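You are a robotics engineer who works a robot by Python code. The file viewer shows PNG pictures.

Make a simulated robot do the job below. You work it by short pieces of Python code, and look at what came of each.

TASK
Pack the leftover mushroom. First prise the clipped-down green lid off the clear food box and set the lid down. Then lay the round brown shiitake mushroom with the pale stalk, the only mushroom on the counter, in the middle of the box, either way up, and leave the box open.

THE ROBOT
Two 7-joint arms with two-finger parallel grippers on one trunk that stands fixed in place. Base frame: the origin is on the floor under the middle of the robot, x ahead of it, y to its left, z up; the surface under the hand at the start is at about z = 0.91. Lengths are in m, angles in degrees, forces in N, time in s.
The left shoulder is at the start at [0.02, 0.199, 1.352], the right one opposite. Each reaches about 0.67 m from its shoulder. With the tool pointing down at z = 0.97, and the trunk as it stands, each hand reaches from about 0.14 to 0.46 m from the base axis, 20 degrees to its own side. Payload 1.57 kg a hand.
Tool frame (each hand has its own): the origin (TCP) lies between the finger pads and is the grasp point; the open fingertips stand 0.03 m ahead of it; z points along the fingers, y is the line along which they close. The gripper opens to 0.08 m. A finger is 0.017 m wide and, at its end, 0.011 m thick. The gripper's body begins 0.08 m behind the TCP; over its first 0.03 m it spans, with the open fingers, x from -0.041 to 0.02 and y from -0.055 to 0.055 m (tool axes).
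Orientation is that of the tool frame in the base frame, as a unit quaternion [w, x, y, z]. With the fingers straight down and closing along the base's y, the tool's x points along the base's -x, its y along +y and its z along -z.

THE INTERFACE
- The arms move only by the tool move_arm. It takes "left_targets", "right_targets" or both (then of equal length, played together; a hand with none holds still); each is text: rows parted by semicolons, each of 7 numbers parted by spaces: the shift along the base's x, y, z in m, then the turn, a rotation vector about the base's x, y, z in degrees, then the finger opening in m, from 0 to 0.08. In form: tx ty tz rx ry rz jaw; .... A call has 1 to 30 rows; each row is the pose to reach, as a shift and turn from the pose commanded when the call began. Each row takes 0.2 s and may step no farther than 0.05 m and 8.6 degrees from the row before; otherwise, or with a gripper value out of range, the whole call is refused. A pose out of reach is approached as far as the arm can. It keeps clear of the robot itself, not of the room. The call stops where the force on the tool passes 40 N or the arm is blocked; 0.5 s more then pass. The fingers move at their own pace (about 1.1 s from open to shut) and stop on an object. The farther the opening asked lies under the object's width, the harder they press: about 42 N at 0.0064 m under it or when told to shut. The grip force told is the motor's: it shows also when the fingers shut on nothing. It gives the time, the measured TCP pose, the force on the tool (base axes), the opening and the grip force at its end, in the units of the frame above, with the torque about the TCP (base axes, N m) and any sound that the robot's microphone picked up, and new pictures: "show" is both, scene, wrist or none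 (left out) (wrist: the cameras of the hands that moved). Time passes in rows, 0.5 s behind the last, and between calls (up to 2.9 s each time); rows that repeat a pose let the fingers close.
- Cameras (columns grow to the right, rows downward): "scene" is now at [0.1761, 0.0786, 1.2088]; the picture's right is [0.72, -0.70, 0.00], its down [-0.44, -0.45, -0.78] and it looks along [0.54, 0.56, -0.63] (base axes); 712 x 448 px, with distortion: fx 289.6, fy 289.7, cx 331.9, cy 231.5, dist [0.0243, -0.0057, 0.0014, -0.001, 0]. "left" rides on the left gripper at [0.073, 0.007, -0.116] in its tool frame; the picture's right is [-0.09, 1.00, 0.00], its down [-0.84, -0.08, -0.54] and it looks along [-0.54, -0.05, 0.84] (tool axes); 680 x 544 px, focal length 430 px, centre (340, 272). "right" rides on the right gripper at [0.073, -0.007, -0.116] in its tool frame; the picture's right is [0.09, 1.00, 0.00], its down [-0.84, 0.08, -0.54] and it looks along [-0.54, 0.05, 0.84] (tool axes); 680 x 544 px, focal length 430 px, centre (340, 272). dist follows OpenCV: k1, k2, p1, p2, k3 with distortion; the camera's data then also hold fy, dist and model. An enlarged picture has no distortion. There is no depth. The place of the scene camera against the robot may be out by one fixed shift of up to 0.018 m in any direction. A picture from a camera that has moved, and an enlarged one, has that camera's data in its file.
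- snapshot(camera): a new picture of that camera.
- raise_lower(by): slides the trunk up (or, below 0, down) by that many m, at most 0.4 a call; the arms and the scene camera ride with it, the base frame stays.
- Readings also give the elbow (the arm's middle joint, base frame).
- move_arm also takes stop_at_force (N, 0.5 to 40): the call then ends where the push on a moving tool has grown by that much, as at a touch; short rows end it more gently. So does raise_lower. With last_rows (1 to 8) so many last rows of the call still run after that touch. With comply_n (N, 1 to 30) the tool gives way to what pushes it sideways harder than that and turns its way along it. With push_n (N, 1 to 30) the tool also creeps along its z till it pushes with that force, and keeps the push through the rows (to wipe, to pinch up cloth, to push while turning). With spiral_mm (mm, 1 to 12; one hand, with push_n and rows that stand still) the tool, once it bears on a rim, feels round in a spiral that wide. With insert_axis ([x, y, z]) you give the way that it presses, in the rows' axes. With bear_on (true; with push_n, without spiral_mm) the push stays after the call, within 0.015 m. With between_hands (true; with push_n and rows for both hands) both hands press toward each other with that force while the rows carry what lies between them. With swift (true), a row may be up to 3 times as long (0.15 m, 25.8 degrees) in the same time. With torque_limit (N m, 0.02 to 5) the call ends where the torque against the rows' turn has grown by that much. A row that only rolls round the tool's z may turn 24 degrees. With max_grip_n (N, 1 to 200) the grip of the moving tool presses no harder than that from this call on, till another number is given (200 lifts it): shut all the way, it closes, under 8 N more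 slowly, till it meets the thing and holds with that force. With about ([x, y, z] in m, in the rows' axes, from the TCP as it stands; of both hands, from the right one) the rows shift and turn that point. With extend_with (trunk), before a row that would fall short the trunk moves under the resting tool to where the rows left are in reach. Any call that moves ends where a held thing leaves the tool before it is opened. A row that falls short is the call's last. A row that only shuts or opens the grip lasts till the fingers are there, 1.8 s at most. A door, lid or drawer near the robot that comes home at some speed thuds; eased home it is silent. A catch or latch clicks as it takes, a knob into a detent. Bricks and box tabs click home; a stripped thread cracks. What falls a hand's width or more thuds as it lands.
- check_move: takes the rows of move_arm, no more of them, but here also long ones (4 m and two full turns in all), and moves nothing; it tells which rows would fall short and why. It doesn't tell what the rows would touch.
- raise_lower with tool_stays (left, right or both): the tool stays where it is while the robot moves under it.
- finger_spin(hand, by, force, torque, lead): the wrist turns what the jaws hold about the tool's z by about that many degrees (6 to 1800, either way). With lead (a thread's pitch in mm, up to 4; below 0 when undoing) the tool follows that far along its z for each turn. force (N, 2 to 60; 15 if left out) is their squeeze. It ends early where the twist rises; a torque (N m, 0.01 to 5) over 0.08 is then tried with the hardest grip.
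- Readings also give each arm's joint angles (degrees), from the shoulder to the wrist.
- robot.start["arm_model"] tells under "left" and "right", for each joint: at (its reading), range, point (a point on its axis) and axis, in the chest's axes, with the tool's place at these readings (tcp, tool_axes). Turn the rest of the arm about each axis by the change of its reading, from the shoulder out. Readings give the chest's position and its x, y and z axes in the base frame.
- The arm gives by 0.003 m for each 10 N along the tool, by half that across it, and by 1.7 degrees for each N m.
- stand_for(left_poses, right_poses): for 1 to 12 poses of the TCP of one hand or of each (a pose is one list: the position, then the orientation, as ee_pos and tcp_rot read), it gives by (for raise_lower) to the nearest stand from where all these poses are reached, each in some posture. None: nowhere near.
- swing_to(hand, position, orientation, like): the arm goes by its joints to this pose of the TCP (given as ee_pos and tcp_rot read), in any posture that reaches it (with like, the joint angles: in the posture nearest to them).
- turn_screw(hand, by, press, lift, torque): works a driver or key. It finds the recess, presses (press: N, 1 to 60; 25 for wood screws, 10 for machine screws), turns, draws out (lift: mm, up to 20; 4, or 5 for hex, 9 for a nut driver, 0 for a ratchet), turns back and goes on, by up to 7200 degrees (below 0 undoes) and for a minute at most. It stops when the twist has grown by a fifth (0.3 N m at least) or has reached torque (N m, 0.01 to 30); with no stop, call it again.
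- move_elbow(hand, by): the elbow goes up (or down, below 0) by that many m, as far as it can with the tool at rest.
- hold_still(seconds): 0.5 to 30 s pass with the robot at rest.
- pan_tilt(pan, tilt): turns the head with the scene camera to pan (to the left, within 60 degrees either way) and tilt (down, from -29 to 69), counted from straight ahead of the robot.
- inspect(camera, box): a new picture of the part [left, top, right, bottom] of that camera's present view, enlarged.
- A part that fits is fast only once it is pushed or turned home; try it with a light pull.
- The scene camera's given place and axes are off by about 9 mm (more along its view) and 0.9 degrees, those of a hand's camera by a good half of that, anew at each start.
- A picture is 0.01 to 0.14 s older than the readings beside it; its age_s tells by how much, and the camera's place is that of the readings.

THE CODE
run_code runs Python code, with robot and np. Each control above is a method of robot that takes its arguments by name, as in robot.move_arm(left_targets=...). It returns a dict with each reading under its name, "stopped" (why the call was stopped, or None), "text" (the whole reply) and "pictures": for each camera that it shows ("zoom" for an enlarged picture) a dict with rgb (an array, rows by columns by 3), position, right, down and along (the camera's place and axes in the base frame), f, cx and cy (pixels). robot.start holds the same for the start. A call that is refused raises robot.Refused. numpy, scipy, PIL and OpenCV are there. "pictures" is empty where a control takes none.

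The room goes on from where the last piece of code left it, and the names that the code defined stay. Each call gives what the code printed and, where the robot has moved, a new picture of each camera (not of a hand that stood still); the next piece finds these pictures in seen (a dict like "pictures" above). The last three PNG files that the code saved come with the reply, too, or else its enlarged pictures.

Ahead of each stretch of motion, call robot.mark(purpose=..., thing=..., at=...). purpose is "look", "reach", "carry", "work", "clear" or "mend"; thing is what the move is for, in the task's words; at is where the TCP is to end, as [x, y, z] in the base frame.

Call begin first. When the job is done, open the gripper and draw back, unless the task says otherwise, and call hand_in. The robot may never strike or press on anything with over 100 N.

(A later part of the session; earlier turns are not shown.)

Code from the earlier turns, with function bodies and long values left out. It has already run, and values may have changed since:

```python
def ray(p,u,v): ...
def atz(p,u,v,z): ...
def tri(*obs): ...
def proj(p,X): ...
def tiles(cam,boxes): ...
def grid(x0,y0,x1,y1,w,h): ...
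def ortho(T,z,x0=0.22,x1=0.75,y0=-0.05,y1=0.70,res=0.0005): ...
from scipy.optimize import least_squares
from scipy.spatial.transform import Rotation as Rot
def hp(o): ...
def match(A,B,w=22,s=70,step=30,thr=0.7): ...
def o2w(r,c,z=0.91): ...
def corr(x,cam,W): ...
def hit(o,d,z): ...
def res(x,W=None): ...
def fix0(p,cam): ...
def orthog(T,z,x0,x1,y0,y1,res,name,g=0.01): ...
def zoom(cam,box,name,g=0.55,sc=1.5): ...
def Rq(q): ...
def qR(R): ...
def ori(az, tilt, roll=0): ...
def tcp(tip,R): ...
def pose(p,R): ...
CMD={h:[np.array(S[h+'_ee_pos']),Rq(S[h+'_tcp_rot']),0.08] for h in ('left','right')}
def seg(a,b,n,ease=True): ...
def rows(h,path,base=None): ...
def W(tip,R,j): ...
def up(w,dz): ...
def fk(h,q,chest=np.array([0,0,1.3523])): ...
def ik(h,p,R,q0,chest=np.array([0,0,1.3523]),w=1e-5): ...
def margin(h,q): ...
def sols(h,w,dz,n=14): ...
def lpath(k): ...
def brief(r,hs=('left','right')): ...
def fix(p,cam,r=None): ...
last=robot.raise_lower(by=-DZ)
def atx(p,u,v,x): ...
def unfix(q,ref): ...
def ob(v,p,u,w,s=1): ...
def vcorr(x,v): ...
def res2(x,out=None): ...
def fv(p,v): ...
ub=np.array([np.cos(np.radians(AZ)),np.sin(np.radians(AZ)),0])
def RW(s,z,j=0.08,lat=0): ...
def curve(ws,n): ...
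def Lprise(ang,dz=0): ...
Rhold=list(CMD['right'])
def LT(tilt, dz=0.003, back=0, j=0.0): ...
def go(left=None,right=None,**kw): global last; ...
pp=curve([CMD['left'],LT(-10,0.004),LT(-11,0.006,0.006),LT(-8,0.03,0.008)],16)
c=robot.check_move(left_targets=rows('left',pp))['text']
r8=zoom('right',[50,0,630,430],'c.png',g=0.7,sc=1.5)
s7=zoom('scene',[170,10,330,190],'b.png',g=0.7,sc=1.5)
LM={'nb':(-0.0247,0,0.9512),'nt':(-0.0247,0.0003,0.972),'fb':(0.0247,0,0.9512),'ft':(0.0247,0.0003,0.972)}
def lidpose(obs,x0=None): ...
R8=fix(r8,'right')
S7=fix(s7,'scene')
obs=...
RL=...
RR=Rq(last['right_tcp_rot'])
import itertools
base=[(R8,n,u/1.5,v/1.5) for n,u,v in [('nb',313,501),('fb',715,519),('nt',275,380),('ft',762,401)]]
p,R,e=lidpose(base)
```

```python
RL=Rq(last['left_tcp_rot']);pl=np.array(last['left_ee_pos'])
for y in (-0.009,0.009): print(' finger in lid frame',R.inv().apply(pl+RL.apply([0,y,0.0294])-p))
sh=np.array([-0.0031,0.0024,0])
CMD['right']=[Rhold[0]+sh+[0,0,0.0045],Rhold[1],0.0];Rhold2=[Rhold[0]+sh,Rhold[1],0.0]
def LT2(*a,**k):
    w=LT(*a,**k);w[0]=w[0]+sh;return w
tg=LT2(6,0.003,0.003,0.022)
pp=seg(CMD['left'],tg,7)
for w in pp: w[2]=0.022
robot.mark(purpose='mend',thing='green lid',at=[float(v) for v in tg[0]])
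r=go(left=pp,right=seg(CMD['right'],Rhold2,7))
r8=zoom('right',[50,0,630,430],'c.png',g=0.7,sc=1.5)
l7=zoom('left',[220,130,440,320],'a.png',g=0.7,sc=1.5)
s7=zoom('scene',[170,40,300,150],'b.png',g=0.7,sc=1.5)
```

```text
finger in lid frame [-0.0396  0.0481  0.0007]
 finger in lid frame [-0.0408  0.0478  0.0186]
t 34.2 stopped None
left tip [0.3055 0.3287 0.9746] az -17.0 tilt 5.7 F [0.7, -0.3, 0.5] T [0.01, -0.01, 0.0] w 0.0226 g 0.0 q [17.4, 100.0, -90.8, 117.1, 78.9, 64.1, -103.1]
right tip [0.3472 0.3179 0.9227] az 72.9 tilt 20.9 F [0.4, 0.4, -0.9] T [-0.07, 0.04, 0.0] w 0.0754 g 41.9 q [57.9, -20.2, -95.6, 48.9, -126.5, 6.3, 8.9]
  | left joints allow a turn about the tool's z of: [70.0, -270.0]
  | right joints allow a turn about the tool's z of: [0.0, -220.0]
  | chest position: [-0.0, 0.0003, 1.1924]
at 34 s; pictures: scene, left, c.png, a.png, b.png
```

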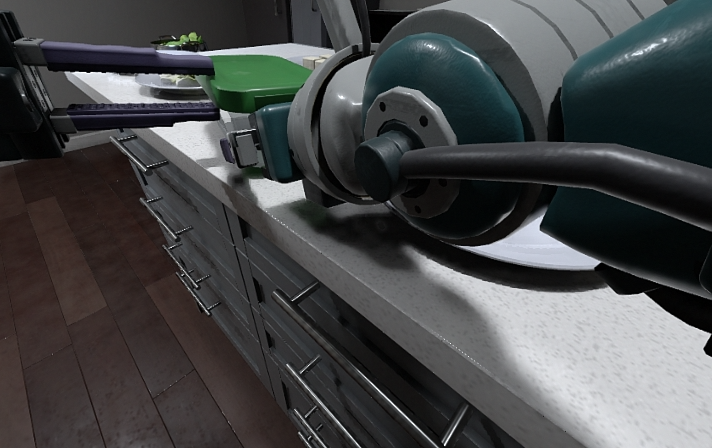

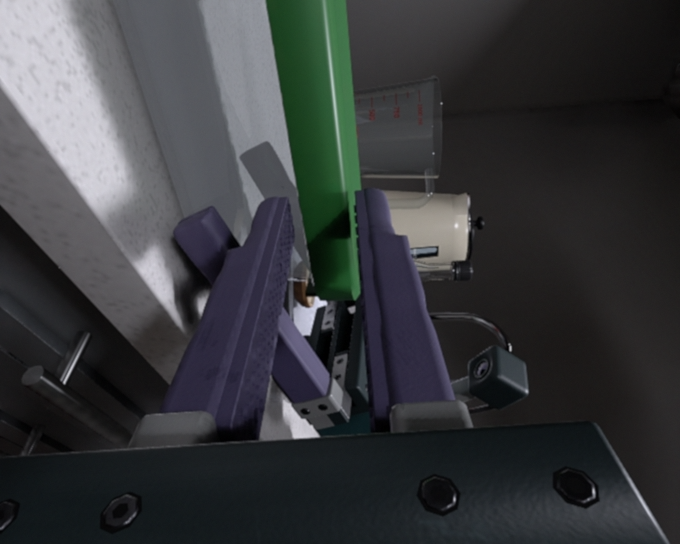

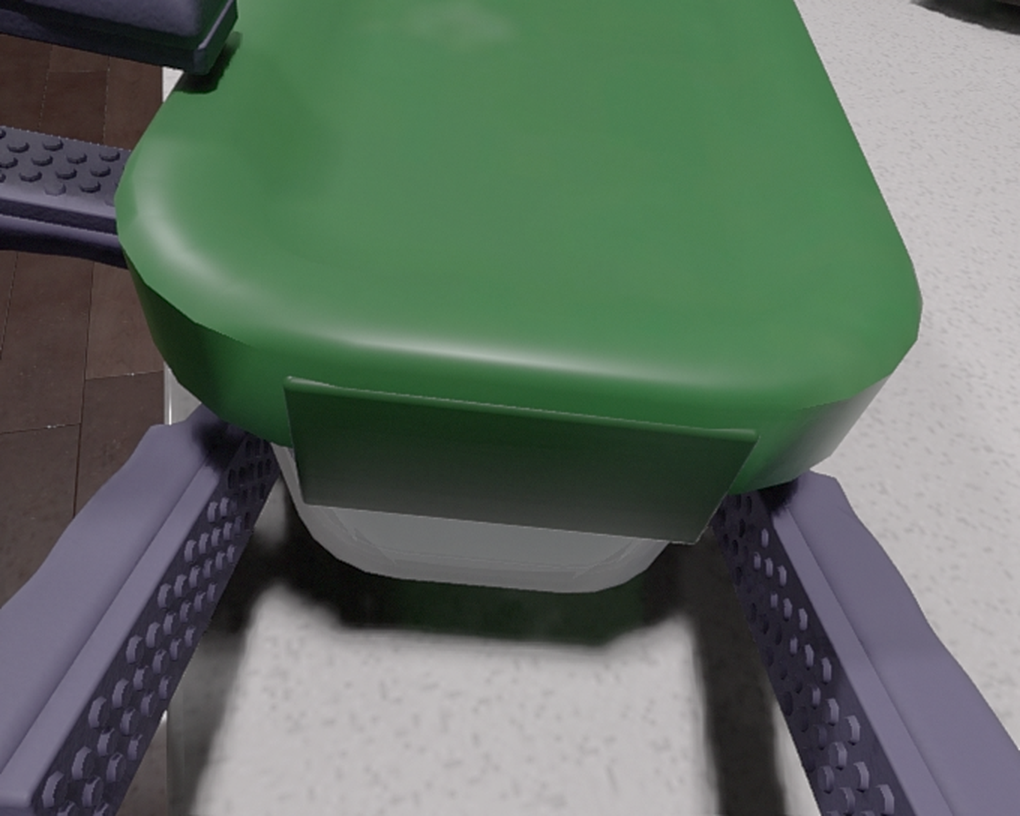

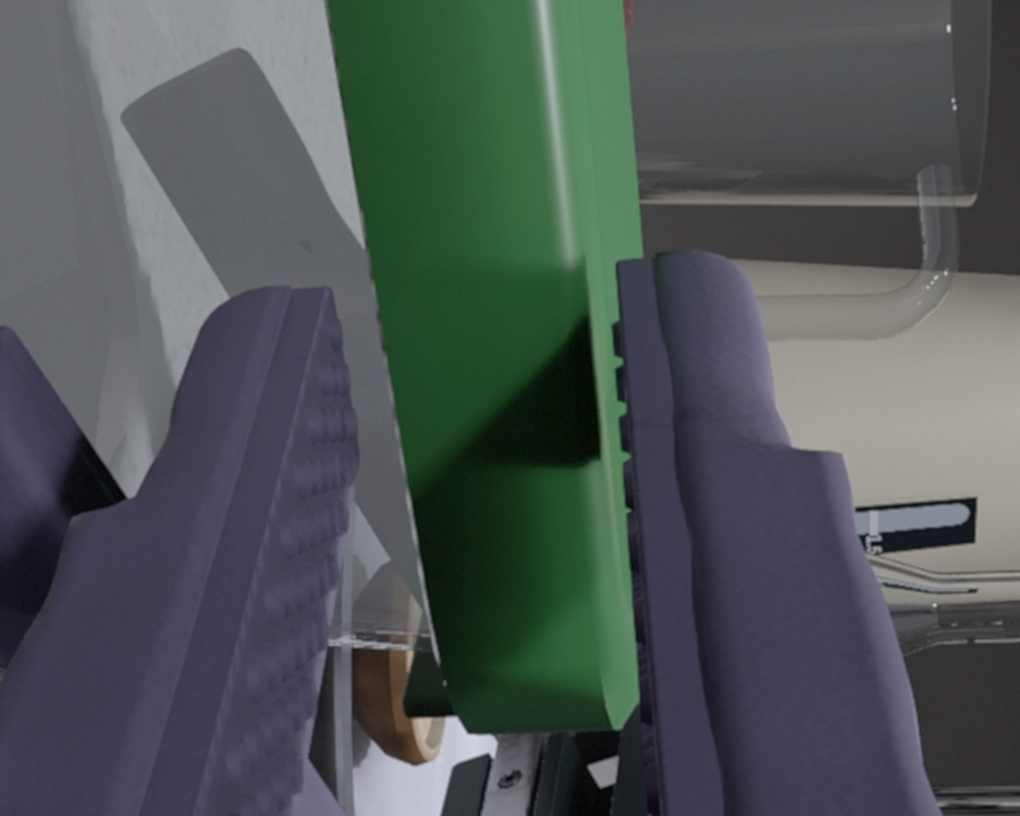

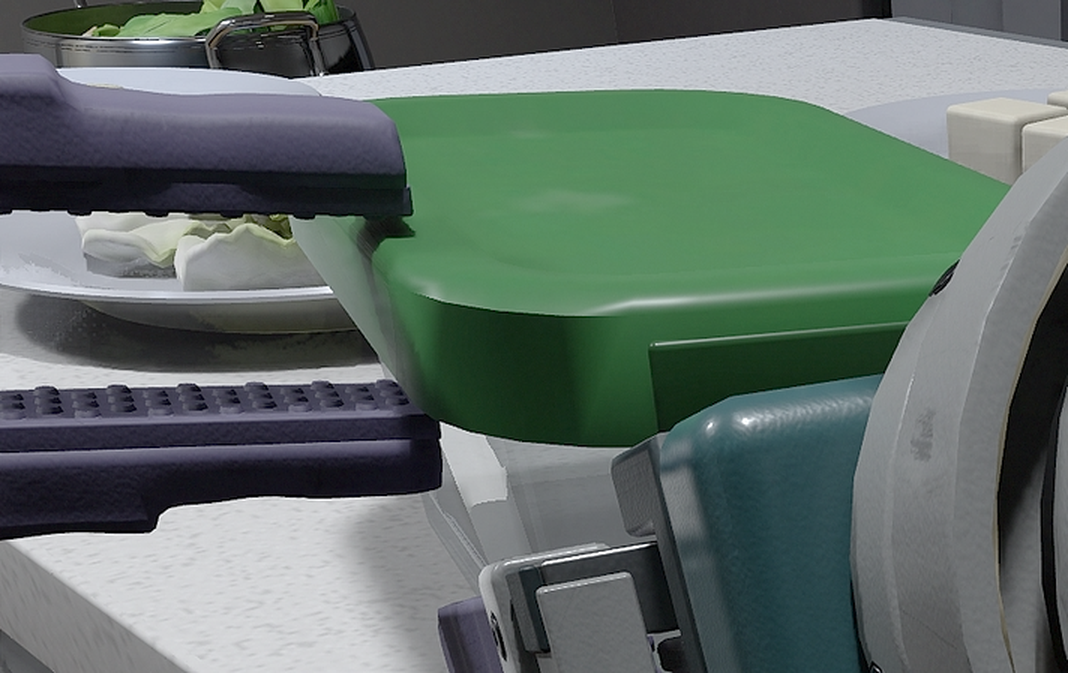

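```python
def lidinfo(pts,s=1.5,z=None):
    R8=fix(z or r8,'right')
    p,R,e=lidpose([(R8,n,u/s,v/s) for n,(u,v) in zip(('nb','fb','nt','ft'),pts)]);print(p,R.as_euler('ZYX',degrees=True),e)
    RL=Rq(last['left_tcp_rot']);pl=np.array(last['left_ee_pos']);w=last['left_grip_width']/2+0.0012
    for y in (-w,w): print(' finger in lid frame',R.inv().apply(pl+RL.apply([0,y,0.0294])-p))
    RR=Rq(last['right_tcp_rot']);pr=np.array(last['right_ee_pos']);print(' lid in right tool',RR.inv().apply(p-pr))
    return p,R
lidinfo([(304,502),(697,543),(288,382),(752,435)]);
L7=fix(l7,'left');S7=fix(s7,'scene');R8=fix(r8,'right')
print(tri((S7,412/1.5,215/1.5),(R8,207/1.5,75/1.5)),tri((S7,652/1.5,346/1.5),(R8,288/1.5,382/1.5)),tri((S7,440/1.5,421/1.5),(L7,358/1.5,468/1.5)))
```

```text
[0.3307 0.2679 0.9658] [-17.8191   0.7616  -1.7829] 2.987686144438291
 finger in lid frame [-0.0445  0.0503 -0.0026]
 finger in lid frame [-0.0423  0.0494  0.0223]
 lid in right tool [ 0.0215 -0.0006 -0.0345]
(array([0.3031, 0.3217, 0.9862]), [0.0002, 0.0002]) (array([0.3077, 0.2753, 0.9781]), [0.0001, 0.0001]) (array([0.3009, 0.3215, 0.9616]), [0.0006, 0.0006])
at 34 s; pictures: none, as the robot has not moved
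```

```python
tg=LT2(6,0.0036,0.003,0.0)
robot.mark(purpose='work',thing='green lid',at=[float(v) for v in up(tg,0.025)[0]])
r=go(left=[tg],max_grip_n=25)
if r['left_grip_width']>0.012:
    r=go(left=seg(tg,up(tg,0.025),9),stop_at_force=10)
r8=zoom('right',[50,0,630,430],'c.png',g=0.7,sc=1.5)
l7=zoom('left',[120,60,440,320],'a.png',g=0.7,sc=1.5)
s7=zoom('scene',[170,10,320,150],'b.png',g=0.7,sc=1.5)
```

```text
t 35.0 stopped None
left tip [0.3053 0.3285 0.975 ] az -17.0 tilt 5.6 F [0.5, 0.4, 2.0] T [0.01, 0.03, 0.02] w 0.016 g 24.4 q [17.4, 100.1, -90.8, 117.1, 78.9, 64.1, -103.2]
right tip [0.3471 0.3178 0.9224] az 73.1 tilt 21.0 F [-0.1, 0.5, -2.0] T [-0.11, -0.01, -0.06] w 0.0754 g 41.4 q [57.9, -20.2, -95.6, 48.8, -126.6, 6.4, 8.8]
  | left joints allow a turn about the tool's z of: [70.0, -270.0]
  | chest position: [-0.0, 0.0002, 1.1924]
resync left
t 36.8 stopped stopped in row 6 (left hand): the force on the tool changed by as much as was asked; the commanded pose now lies on the row's line, as far along as the tool got
left tip [0.305  0.33   0.9828] az -17.0 tilt 6.2 F [-0.4, 0.2, -2.8] T [0.03, 0.08, 0.0] w 0.016 g 24.3 q [17.5, 102.7, -90.1, 119.6, 79.4, 62.9, -102.8]
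right tip [0.3456 0.3192 0.9279] az 73.3 tilt 20.0 F [1.2, -0.2, 2.2] T [0.07, 0.15, -0.01] w 0.0754 g 41.8 q [58.0, -19.8, -95.2, 49.6, -126.0, 5.9, 9.1]
  | left joints allow a turn about the tool's z of: [70.0, -270.0]
  | chest position: [-0.0, 0.0003, 1.1924]
  | stopped in row 6 (left hand): the force on the tool changed by as much as was asked; the commanded pose now lies on the row's line, as far along as the tool got
at 37 s; pictures: scene, right, left, c.png, a.png, b.png
```

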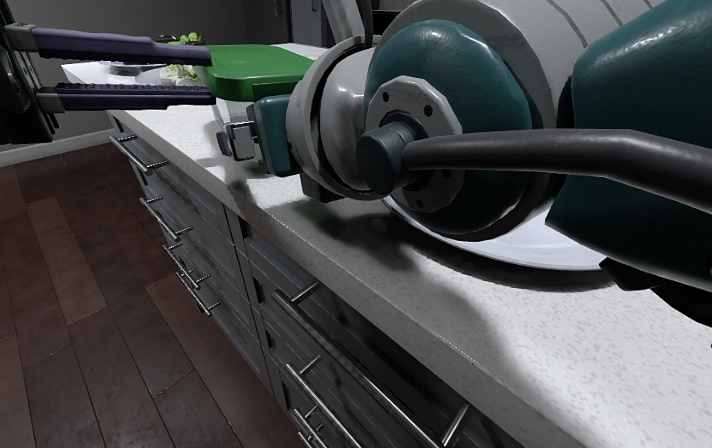

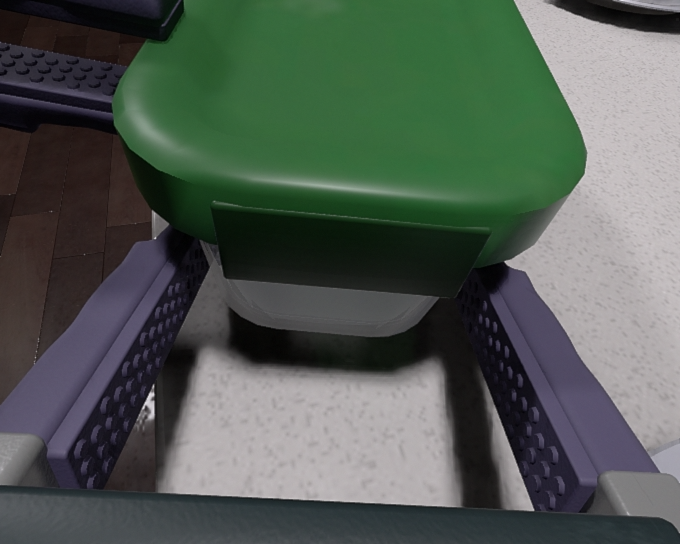

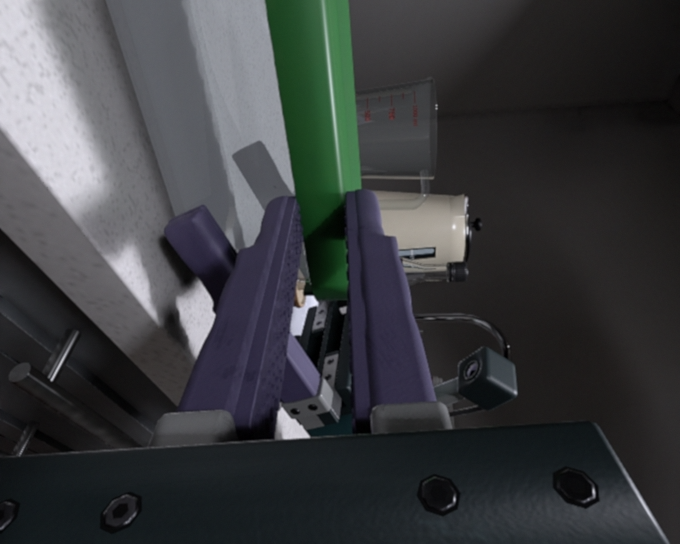

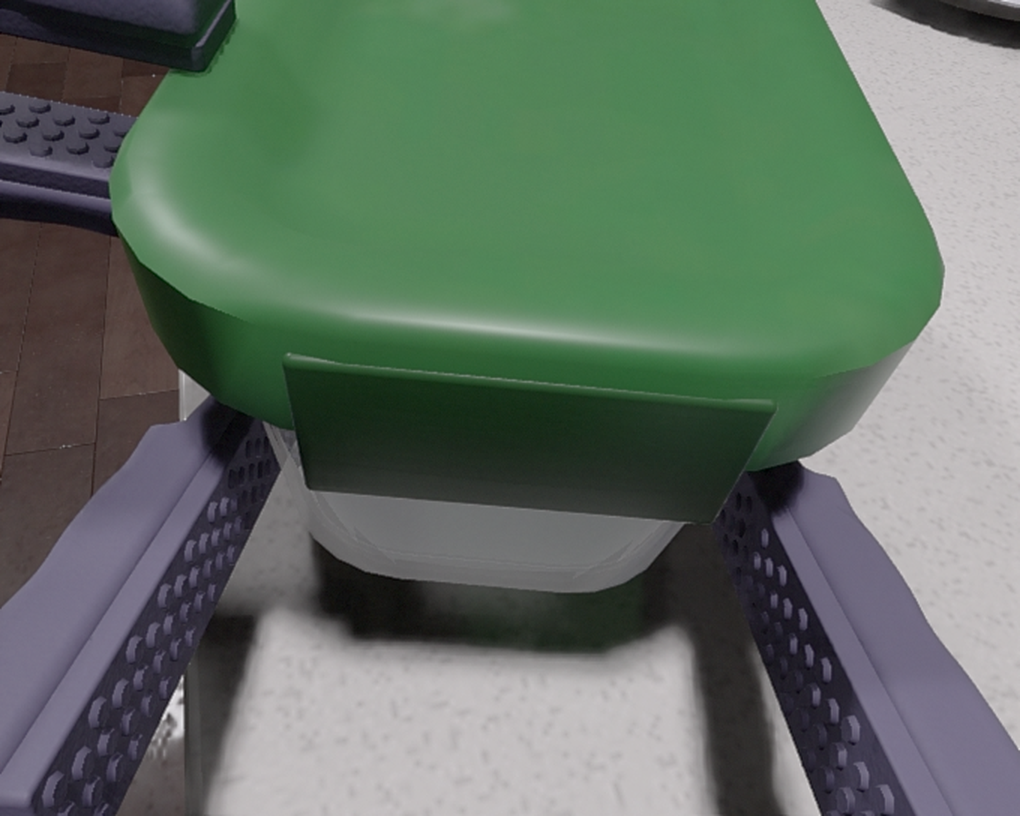

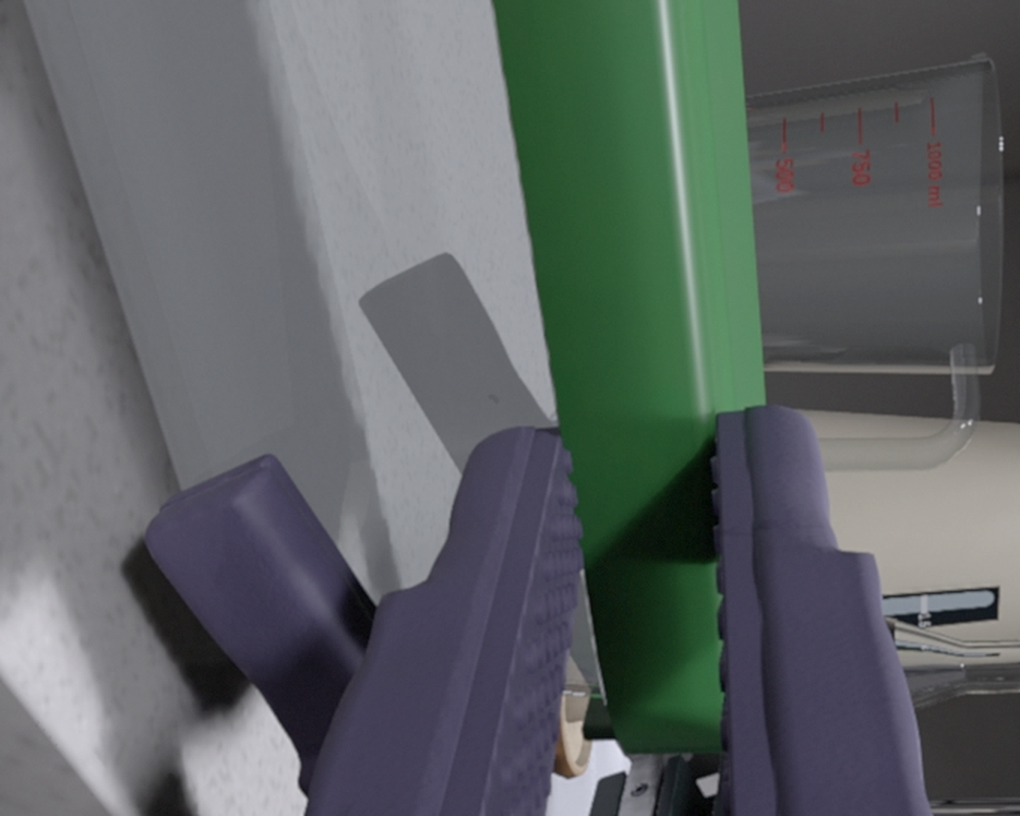

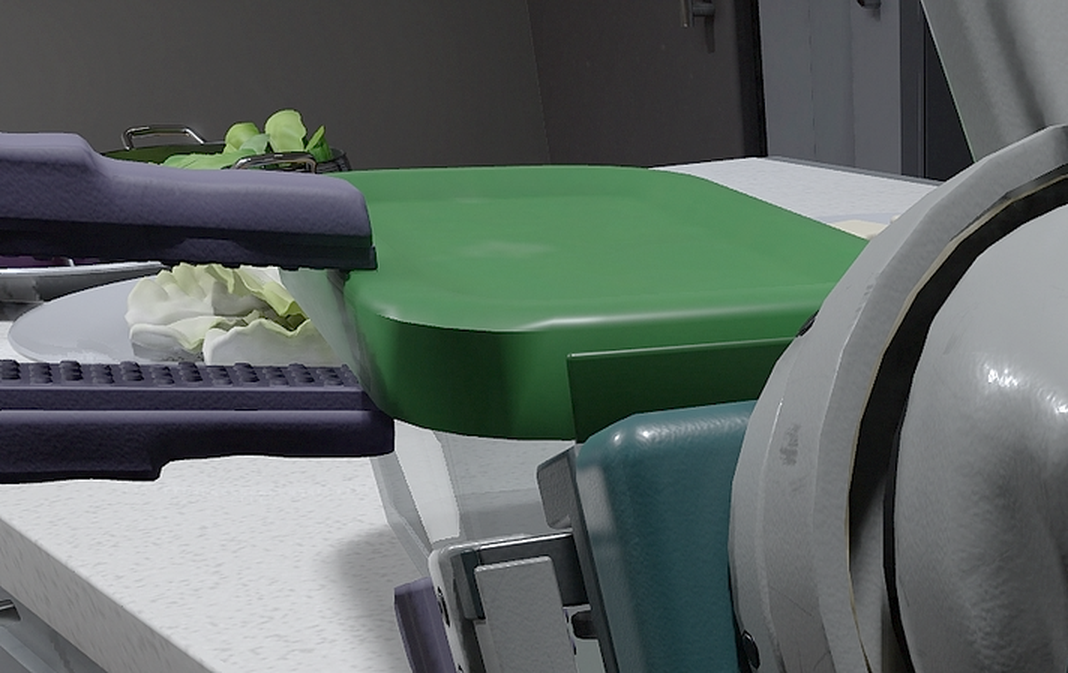

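```python
lidinfo([(310,488),(712,523),(288,357),(772,405)])
RL=Rq(last['left_tcp_rot']);pl=np.array(last['left_ee_pos']);piv=pl+RL.apply([0,-0.008,0.0275]);print(piv)
CMD['left']=[pl,RL,0.0];CMD['right']=[np.array(last['right_ee_pos']),Rq(last['right_tcp_rot']),0.0]
def turn(w,piv,rv,d=(0,0,0)):
    D=Rot.from_rotvec(np.radians(rv));return [piv+D.apply(w[0]-piv)+d,D*w[1],w[2]]
ss=np.linspace(0,1,10)[1:]
pL=[turn(CMD['left'],piv,-9*s*ub,np.array([0,0,-0.0085])*min(1,2*s)) for s in ss]
pR=[up(CMD['right'],-0.0055*min(1,2*s)) for s in ss]
robot.mark(purpose='work',thing='green lid',at=[float(v) for v in pL[-1][0]])
r=go(left=pL,right=pR)
r8=zoom('right',[50,0,630,430],'c.png',g=0.7,sc=1.5)
l7=zoom('left',[120,60,440,320],'a.png',g=0.7,sc=1.5)
s7=zoom('scene',[170,10,320,150],'b.png',g=0.7,sc=1.5)
```

```text
[0.3309 0.2692 0.9741] [-17.3116   0.873   -1.4677] 0.581197082304386
 finger in lid frame [-0.0444  0.0504  0.0003]
 finger in lid frame [-0.0426  0.0499  0.0186]
 lid in right tool [ 0.0255  0.0002 -0.0348]
[0.3018 0.331  0.9752]
t 38.0 stopped None
left tip [0.3052 0.3298 0.9762] az -16.9 tilt 1.5 F [0.2, 1.0, 2.9] T [0.04, -0.05, 0.0] w 0.0157 g 23.5 q [16.9, 96.6, -91.9, 113.7, 77.7, 69.7, -103.5]
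right tip [0.3451 0.3194 0.9258] az 73.1 tilt 20.3 F [0.0, -1.1, -4.2] T [-0.26, -0.1, 0.01] w 0.0754 g 41.6 q [57.7, -20.2, -95.2, 49.1, -126.5, 6.2, 8.8]
  | right hand out of reach, approached as far as the arm can: row 4 (row 4: the arm would meet the robot's body; short by 0.004 m and 0.0 degrees)
  | left joints allow a turn about the tool's z of: [70.0, -270.0]
  | right joints allow a turn about the tool's z of: [0.0, -220.0]
  | chest position: [0.0001, 0.0003, 1.1924]
at 38 s; pictures: scene, left, c.png, a.png, b.png
```

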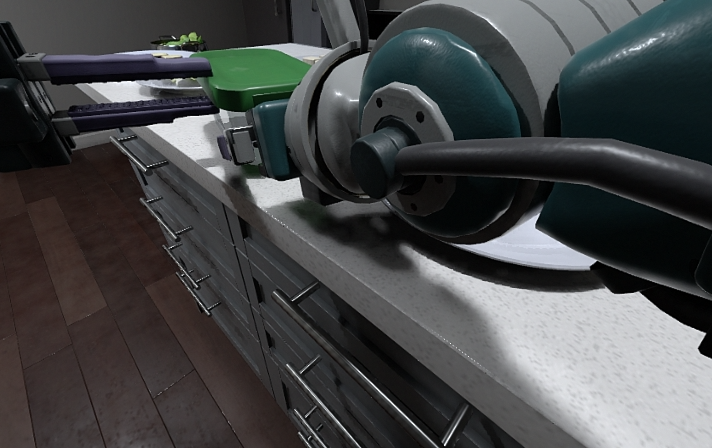

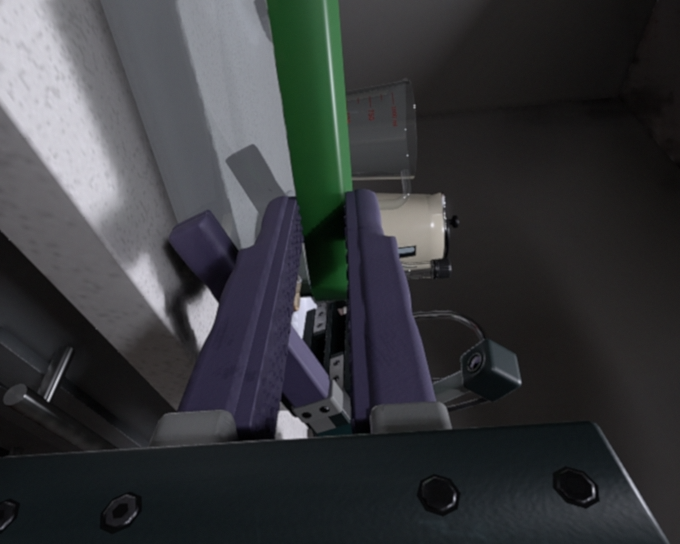

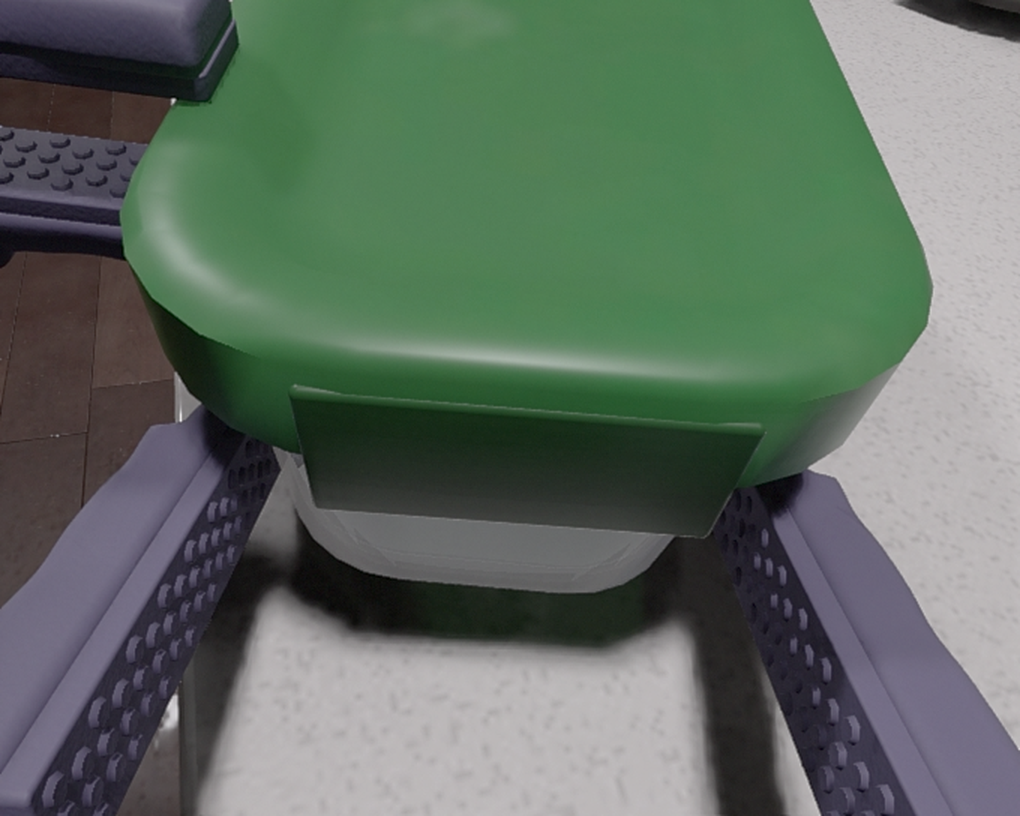

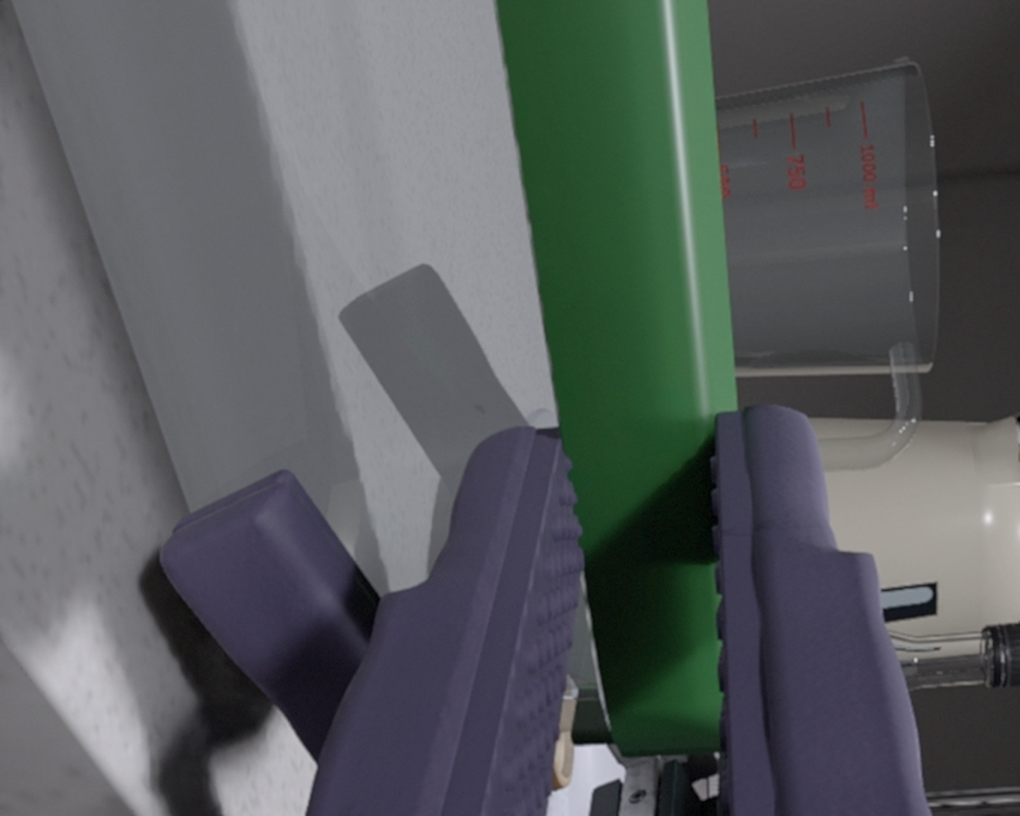

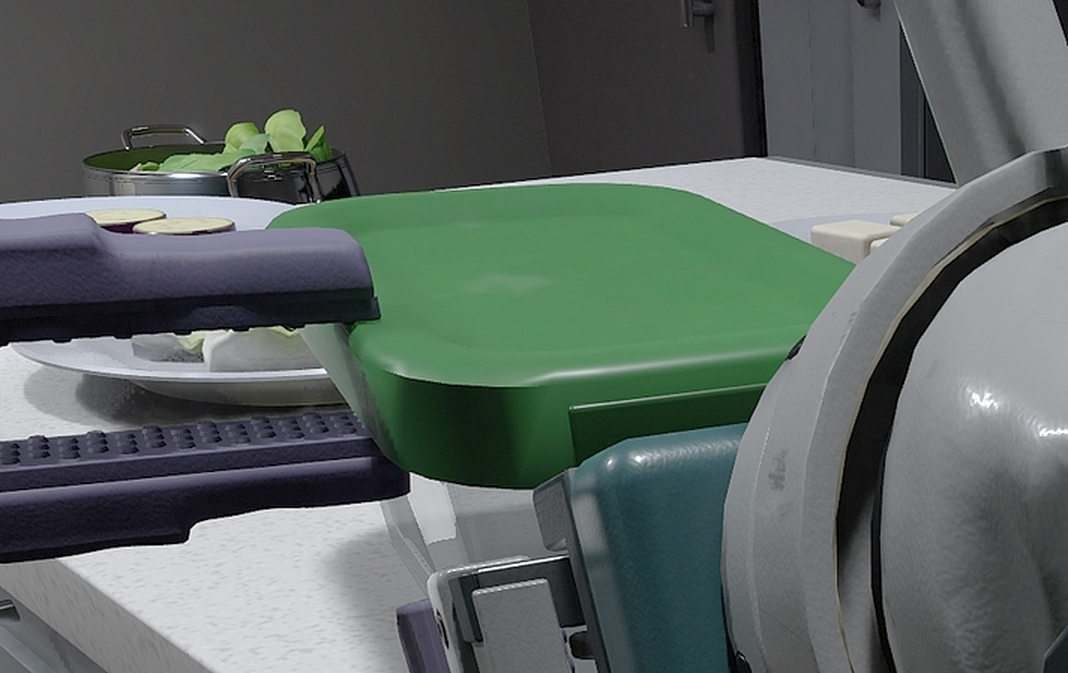

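```python
lidinfo([(318,506),(708,537),(294,389),(760,430)])
pf=fix(robot.snapshot(camera='right')['pictures']['right'],'right')
st={'A':((150,117,2.757),[(213,494),(812,539),(176,313),(895,375)]),
'B':((100,30,2.04),[(245,527),(692,573),(228,387),(764,455)]),
'C':((100,30,2.04),[(247,510),(706,563),(233,362),(778,437)]),
'D':((100,30,2.04),[(256,513),(722,547),(222,368),(784,412)]),
'E':((50,-17,1.7586),[(313,501),(715,519),(275,380),(762,401)]),
'F':((50,-17,1.7586),[(304,502),(697,543),(288,382),(752,435)]),
'G':((50,-17,1.7586),[(310,488),(712,523),(288,357),(772,405)]),
'H':((50,-17,1.7586),[(318,506),(708,537),(294,389),(760,430)])}
print(r8['cx'],r8['cy'],r8['f'],(340-50)*1.1724,(272+17)*1.1724)
for k,((u0,v0,s),pts) in st.items():
    p,R,e=lidpose([(pf,n,u0+u/s,v0+v/s) for n,(u,v) in zip(('nb','fb','nt','ft'),pts)])
    if k=='A': pA,RA=p,R
    d=RA.inv().apply(p-pA);D=RA.inv()*R
    print(k,(d*1000).round(1),D.as_rotvec(degrees=True).round(1),'near/far lift',[round(1000*(d+D.apply([x,0.0,0]))[2],1) for x in (-0.046,0.046)],round(e,1))
print(robot.hold_still.__doc__ if 0 else '')
```

```text
[0.3303 0.2696 0.9668] [-17.8467  -1.0658  -0.3278] 1.6103331317497156
 finger in lid frame [-0.0432  0.0496  0.0015]
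 finger in lid frame [-0.0424  0.0494  0.0196]
 lid in right tool [ 0.0204  0.0005 -0.0329]
340.0 318.9 504.7 339.99600000000004 338.82360000000006
A [0. 0. 0.] [0. 0. 0.] near/far lift [np.float64(0.0), np.float64(0.0)] 0.7
B [-0.6  0.   1.5] [0.4 3.5 0.3] near/far lift [np.float64(4.3), np.float64(-1.3)] 1.3
C [-0.1  0.2  4. ] [-0.5  3.3 -0.5] near/far lift [np.float64(6.7), np.float64(1.4)] 2.3
D [-0.   0.   5.5] [ 0.3 -1.5 -0.7] near/far lift [np.float64(4.4), np.float64(6.7)] 0.8
E [-0.3  2.6  7.5] [ 3.2 -3.9 -0.3] near/far lift [np.float64(4.4), np.float64(10.6)] 1.4
F [-0.4  3.   4.4] [ 2.   1.6 -0.5] near/far lift [np.float64(5.7), np.float64(3.1)] 3.9
G [0.4 3.1 8.2] [ 1.5  0.6 -0.1] near/far lift [np.float64(8.6), np.float64(7.7)] 1.6
H [0.6 3.3 4.3] [ 3.1 -0.8 -0.7] near/far lift [np.float64(3.7), np.float64(4.9)] 2.5
at 38 s; pictures: none, as the robot has not moved
```

```python
for k,((u0,v0,s),pts) in st.items():
    v0=max(v0,0)
    p,R,e=lidpose([(pf,n,u0+u/s,v0+v/s) for n,(u,v) in zip(('nb','fb','nt','ft'),pts)])
    if k=='A': pA,RA=p,R
    d=RA.inv().apply(p-pA);D=RA.inv()*R
    print(k,(d*1000).round(1),D.as_rotvec(degrees=True).round(1),'near/far lift',[float(round(1000*(d+D.apply([x,0.0,0]))[2],1)) for x in (-0.046,0.046)],round(e,1))
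la=zoom('left',[255,180,345,310],'a.png',g=0.8,sc=2)
lb=zoom('left',[220,0,370,120],'b.png',g=0.8,sc=1.5)
```

```text
A [0. 0. 0.] [0. 0. 0.] near/far lift [0.0, 0.0] 0.7
B [-0.6  0.   1.5] [0.4 3.5 0.3] near/far lift [4.3, -1.3] 1.3
C [-0.1  0.2  4. ] [-0.5  3.3 -0.5] near/far lift [6.7, 1.4] 2.3
D [-0.   0.   5.5] [ 0.3 -1.5 -0.7] near/far lift [4.4, 6.7] 0.8
E [-0.1 -0.1  5.5] [ 1.  -4.  -0.4] near/far lift [2.3, 8.7] 0.4
F [-0.2  0.2  2.4] [-0.1  1.5 -0.8] near/far lift [3.6, 1.2] 3.0
G [0.6 0.4 6.2] [-0.7  0.5 -0.3] near/far lift [6.6, 5.8] 0.6
H [0.8 0.5 2.2] [ 0.9 -0.9 -0.9] near/far lift [1.5, 3.0] 1.6
at 38 s; pictures: a.png, b.png
```

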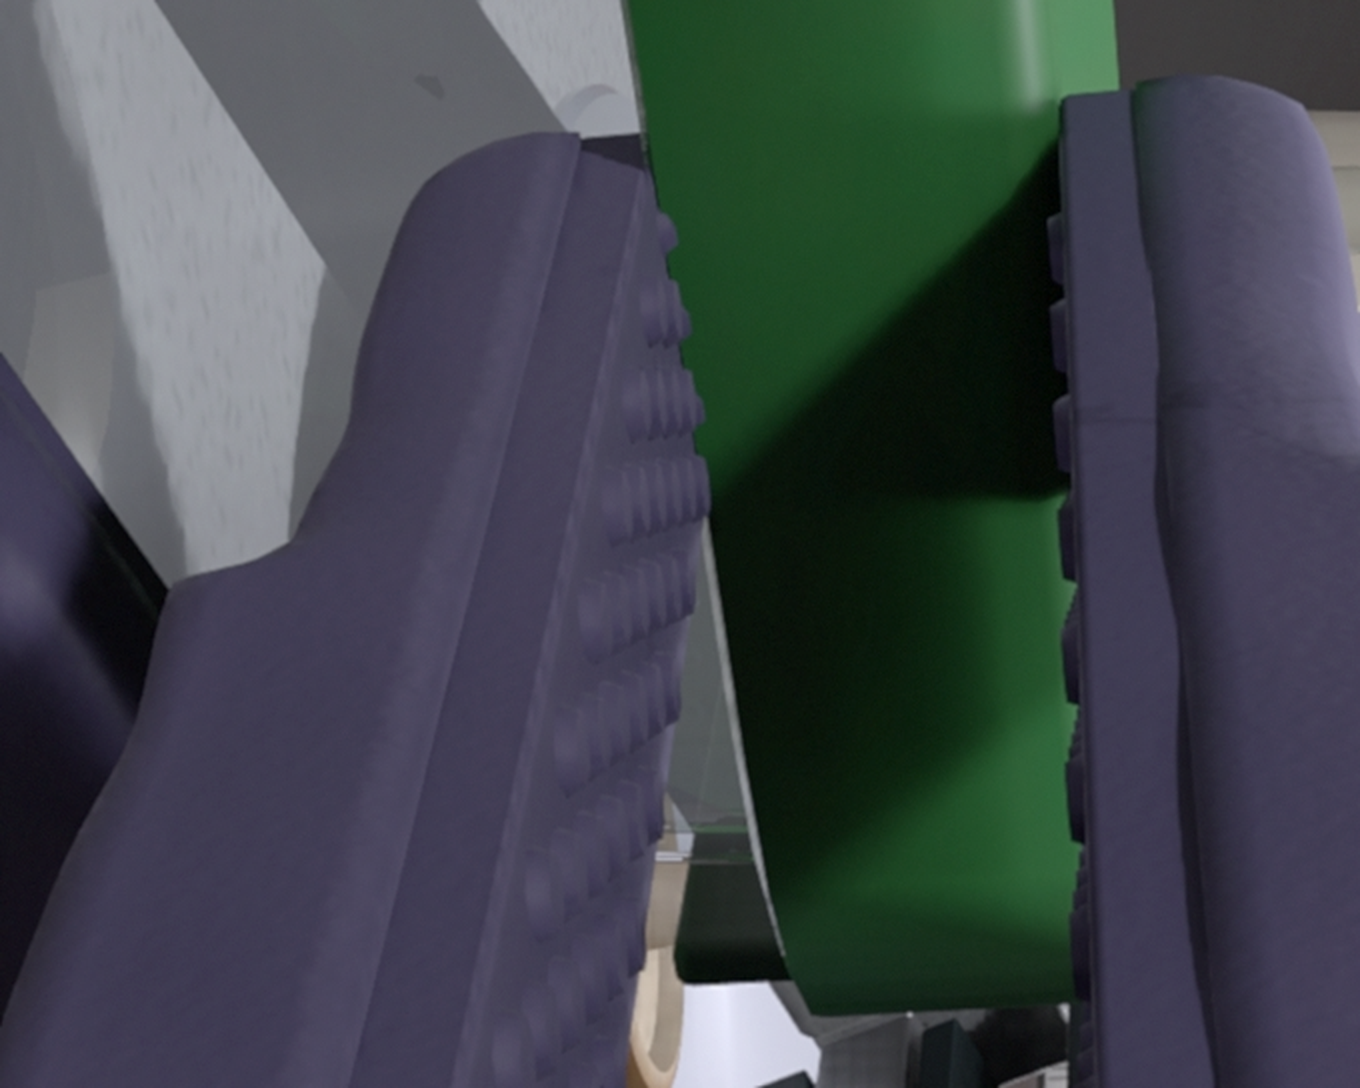

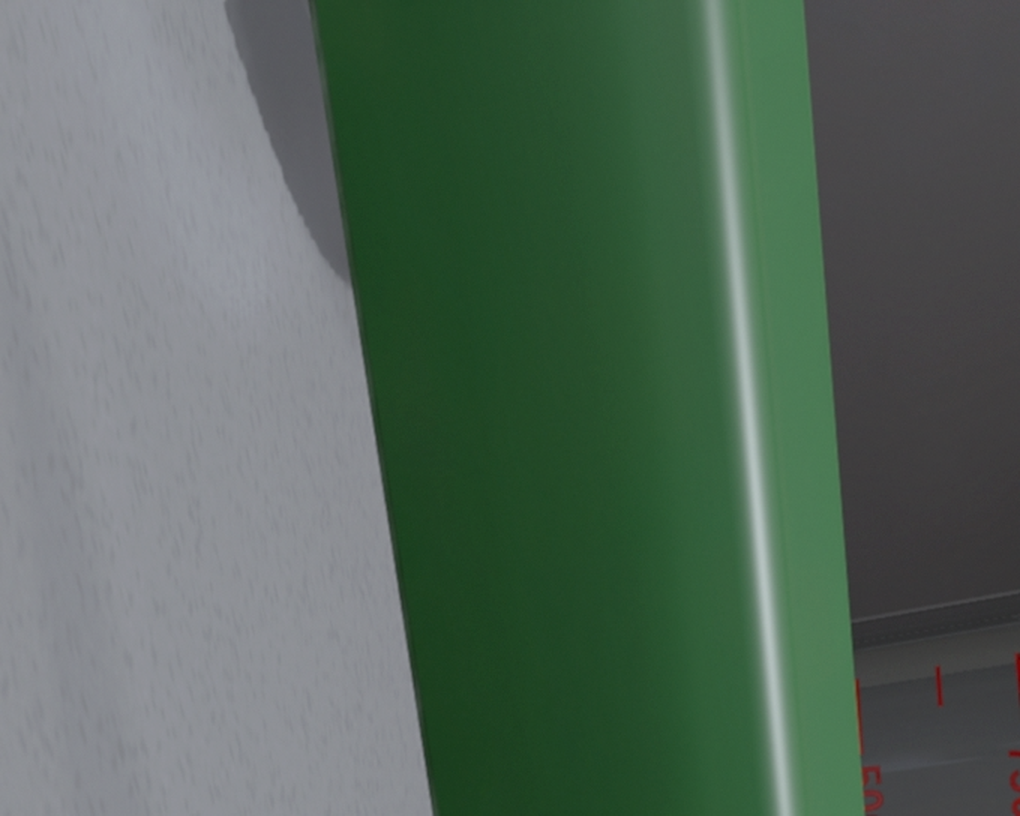

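```python
RL=Rq(last['left_tcp_rot']);pl=np.array(last['left_ee_pos']);piv=pl+RL.apply([0,-0.005,0.027])
CMD['left']=[pl,RL,0.0];CMD['right']=[np.array(last['right_ee_pos']),Rq(last['right_tcp_rot']),0.0]
ss=np.linspace(0,1,9)[1:]
pL=[turn(CMD['left'],piv,-9*s*ub,np.array([0,0,0.005])*min(1,3*s)) for s in ss]
robot.mark(purpose='work',thing='green lid',at=[float(v) for v in pL[-1][0]])
r=go(left=pL,max_grip_n=40)
r8=zoom('right',[50,0,630,430],'c.png',g=0.7,sc=1.5)
l7=zoom('left',[120,60,440,320],'a.png',g=0.7,sc=1.5)
s7=zoom('scene',[170,10,320,150],'b.png',g=0.7,sc=1.5)
```

```text
t 40.0 stopped None
left tip [0.3041 0.3304 0.9809] az -16.8 tilt -7.4 F [-0.1, -0.7, -0.8] T [-0.01, 0.02, 0.01] w 0.0159 g 42.0 q [16.1, 88.9, -93.0, 105.8, 75.4, 80.3, -102.7]
right tip [0.3462 0.3199 0.9261] az 73.2 tilt 20.1 F [0.2, 1.2, -0.6] T [-0.04, 0.03, -0.01] w 0.0754 g 41.1 q [57.8, -20.0, -95.4, 49.2, -126.0, 5.7, 9.0]
  | left joints allow a turn about the tool's z of: [70.0, -270.0]
  | chest position: [0.0001, 0.0002, 1.1924]
at 40 s; pictures: scene, left, c.png, a.png, b.png
```

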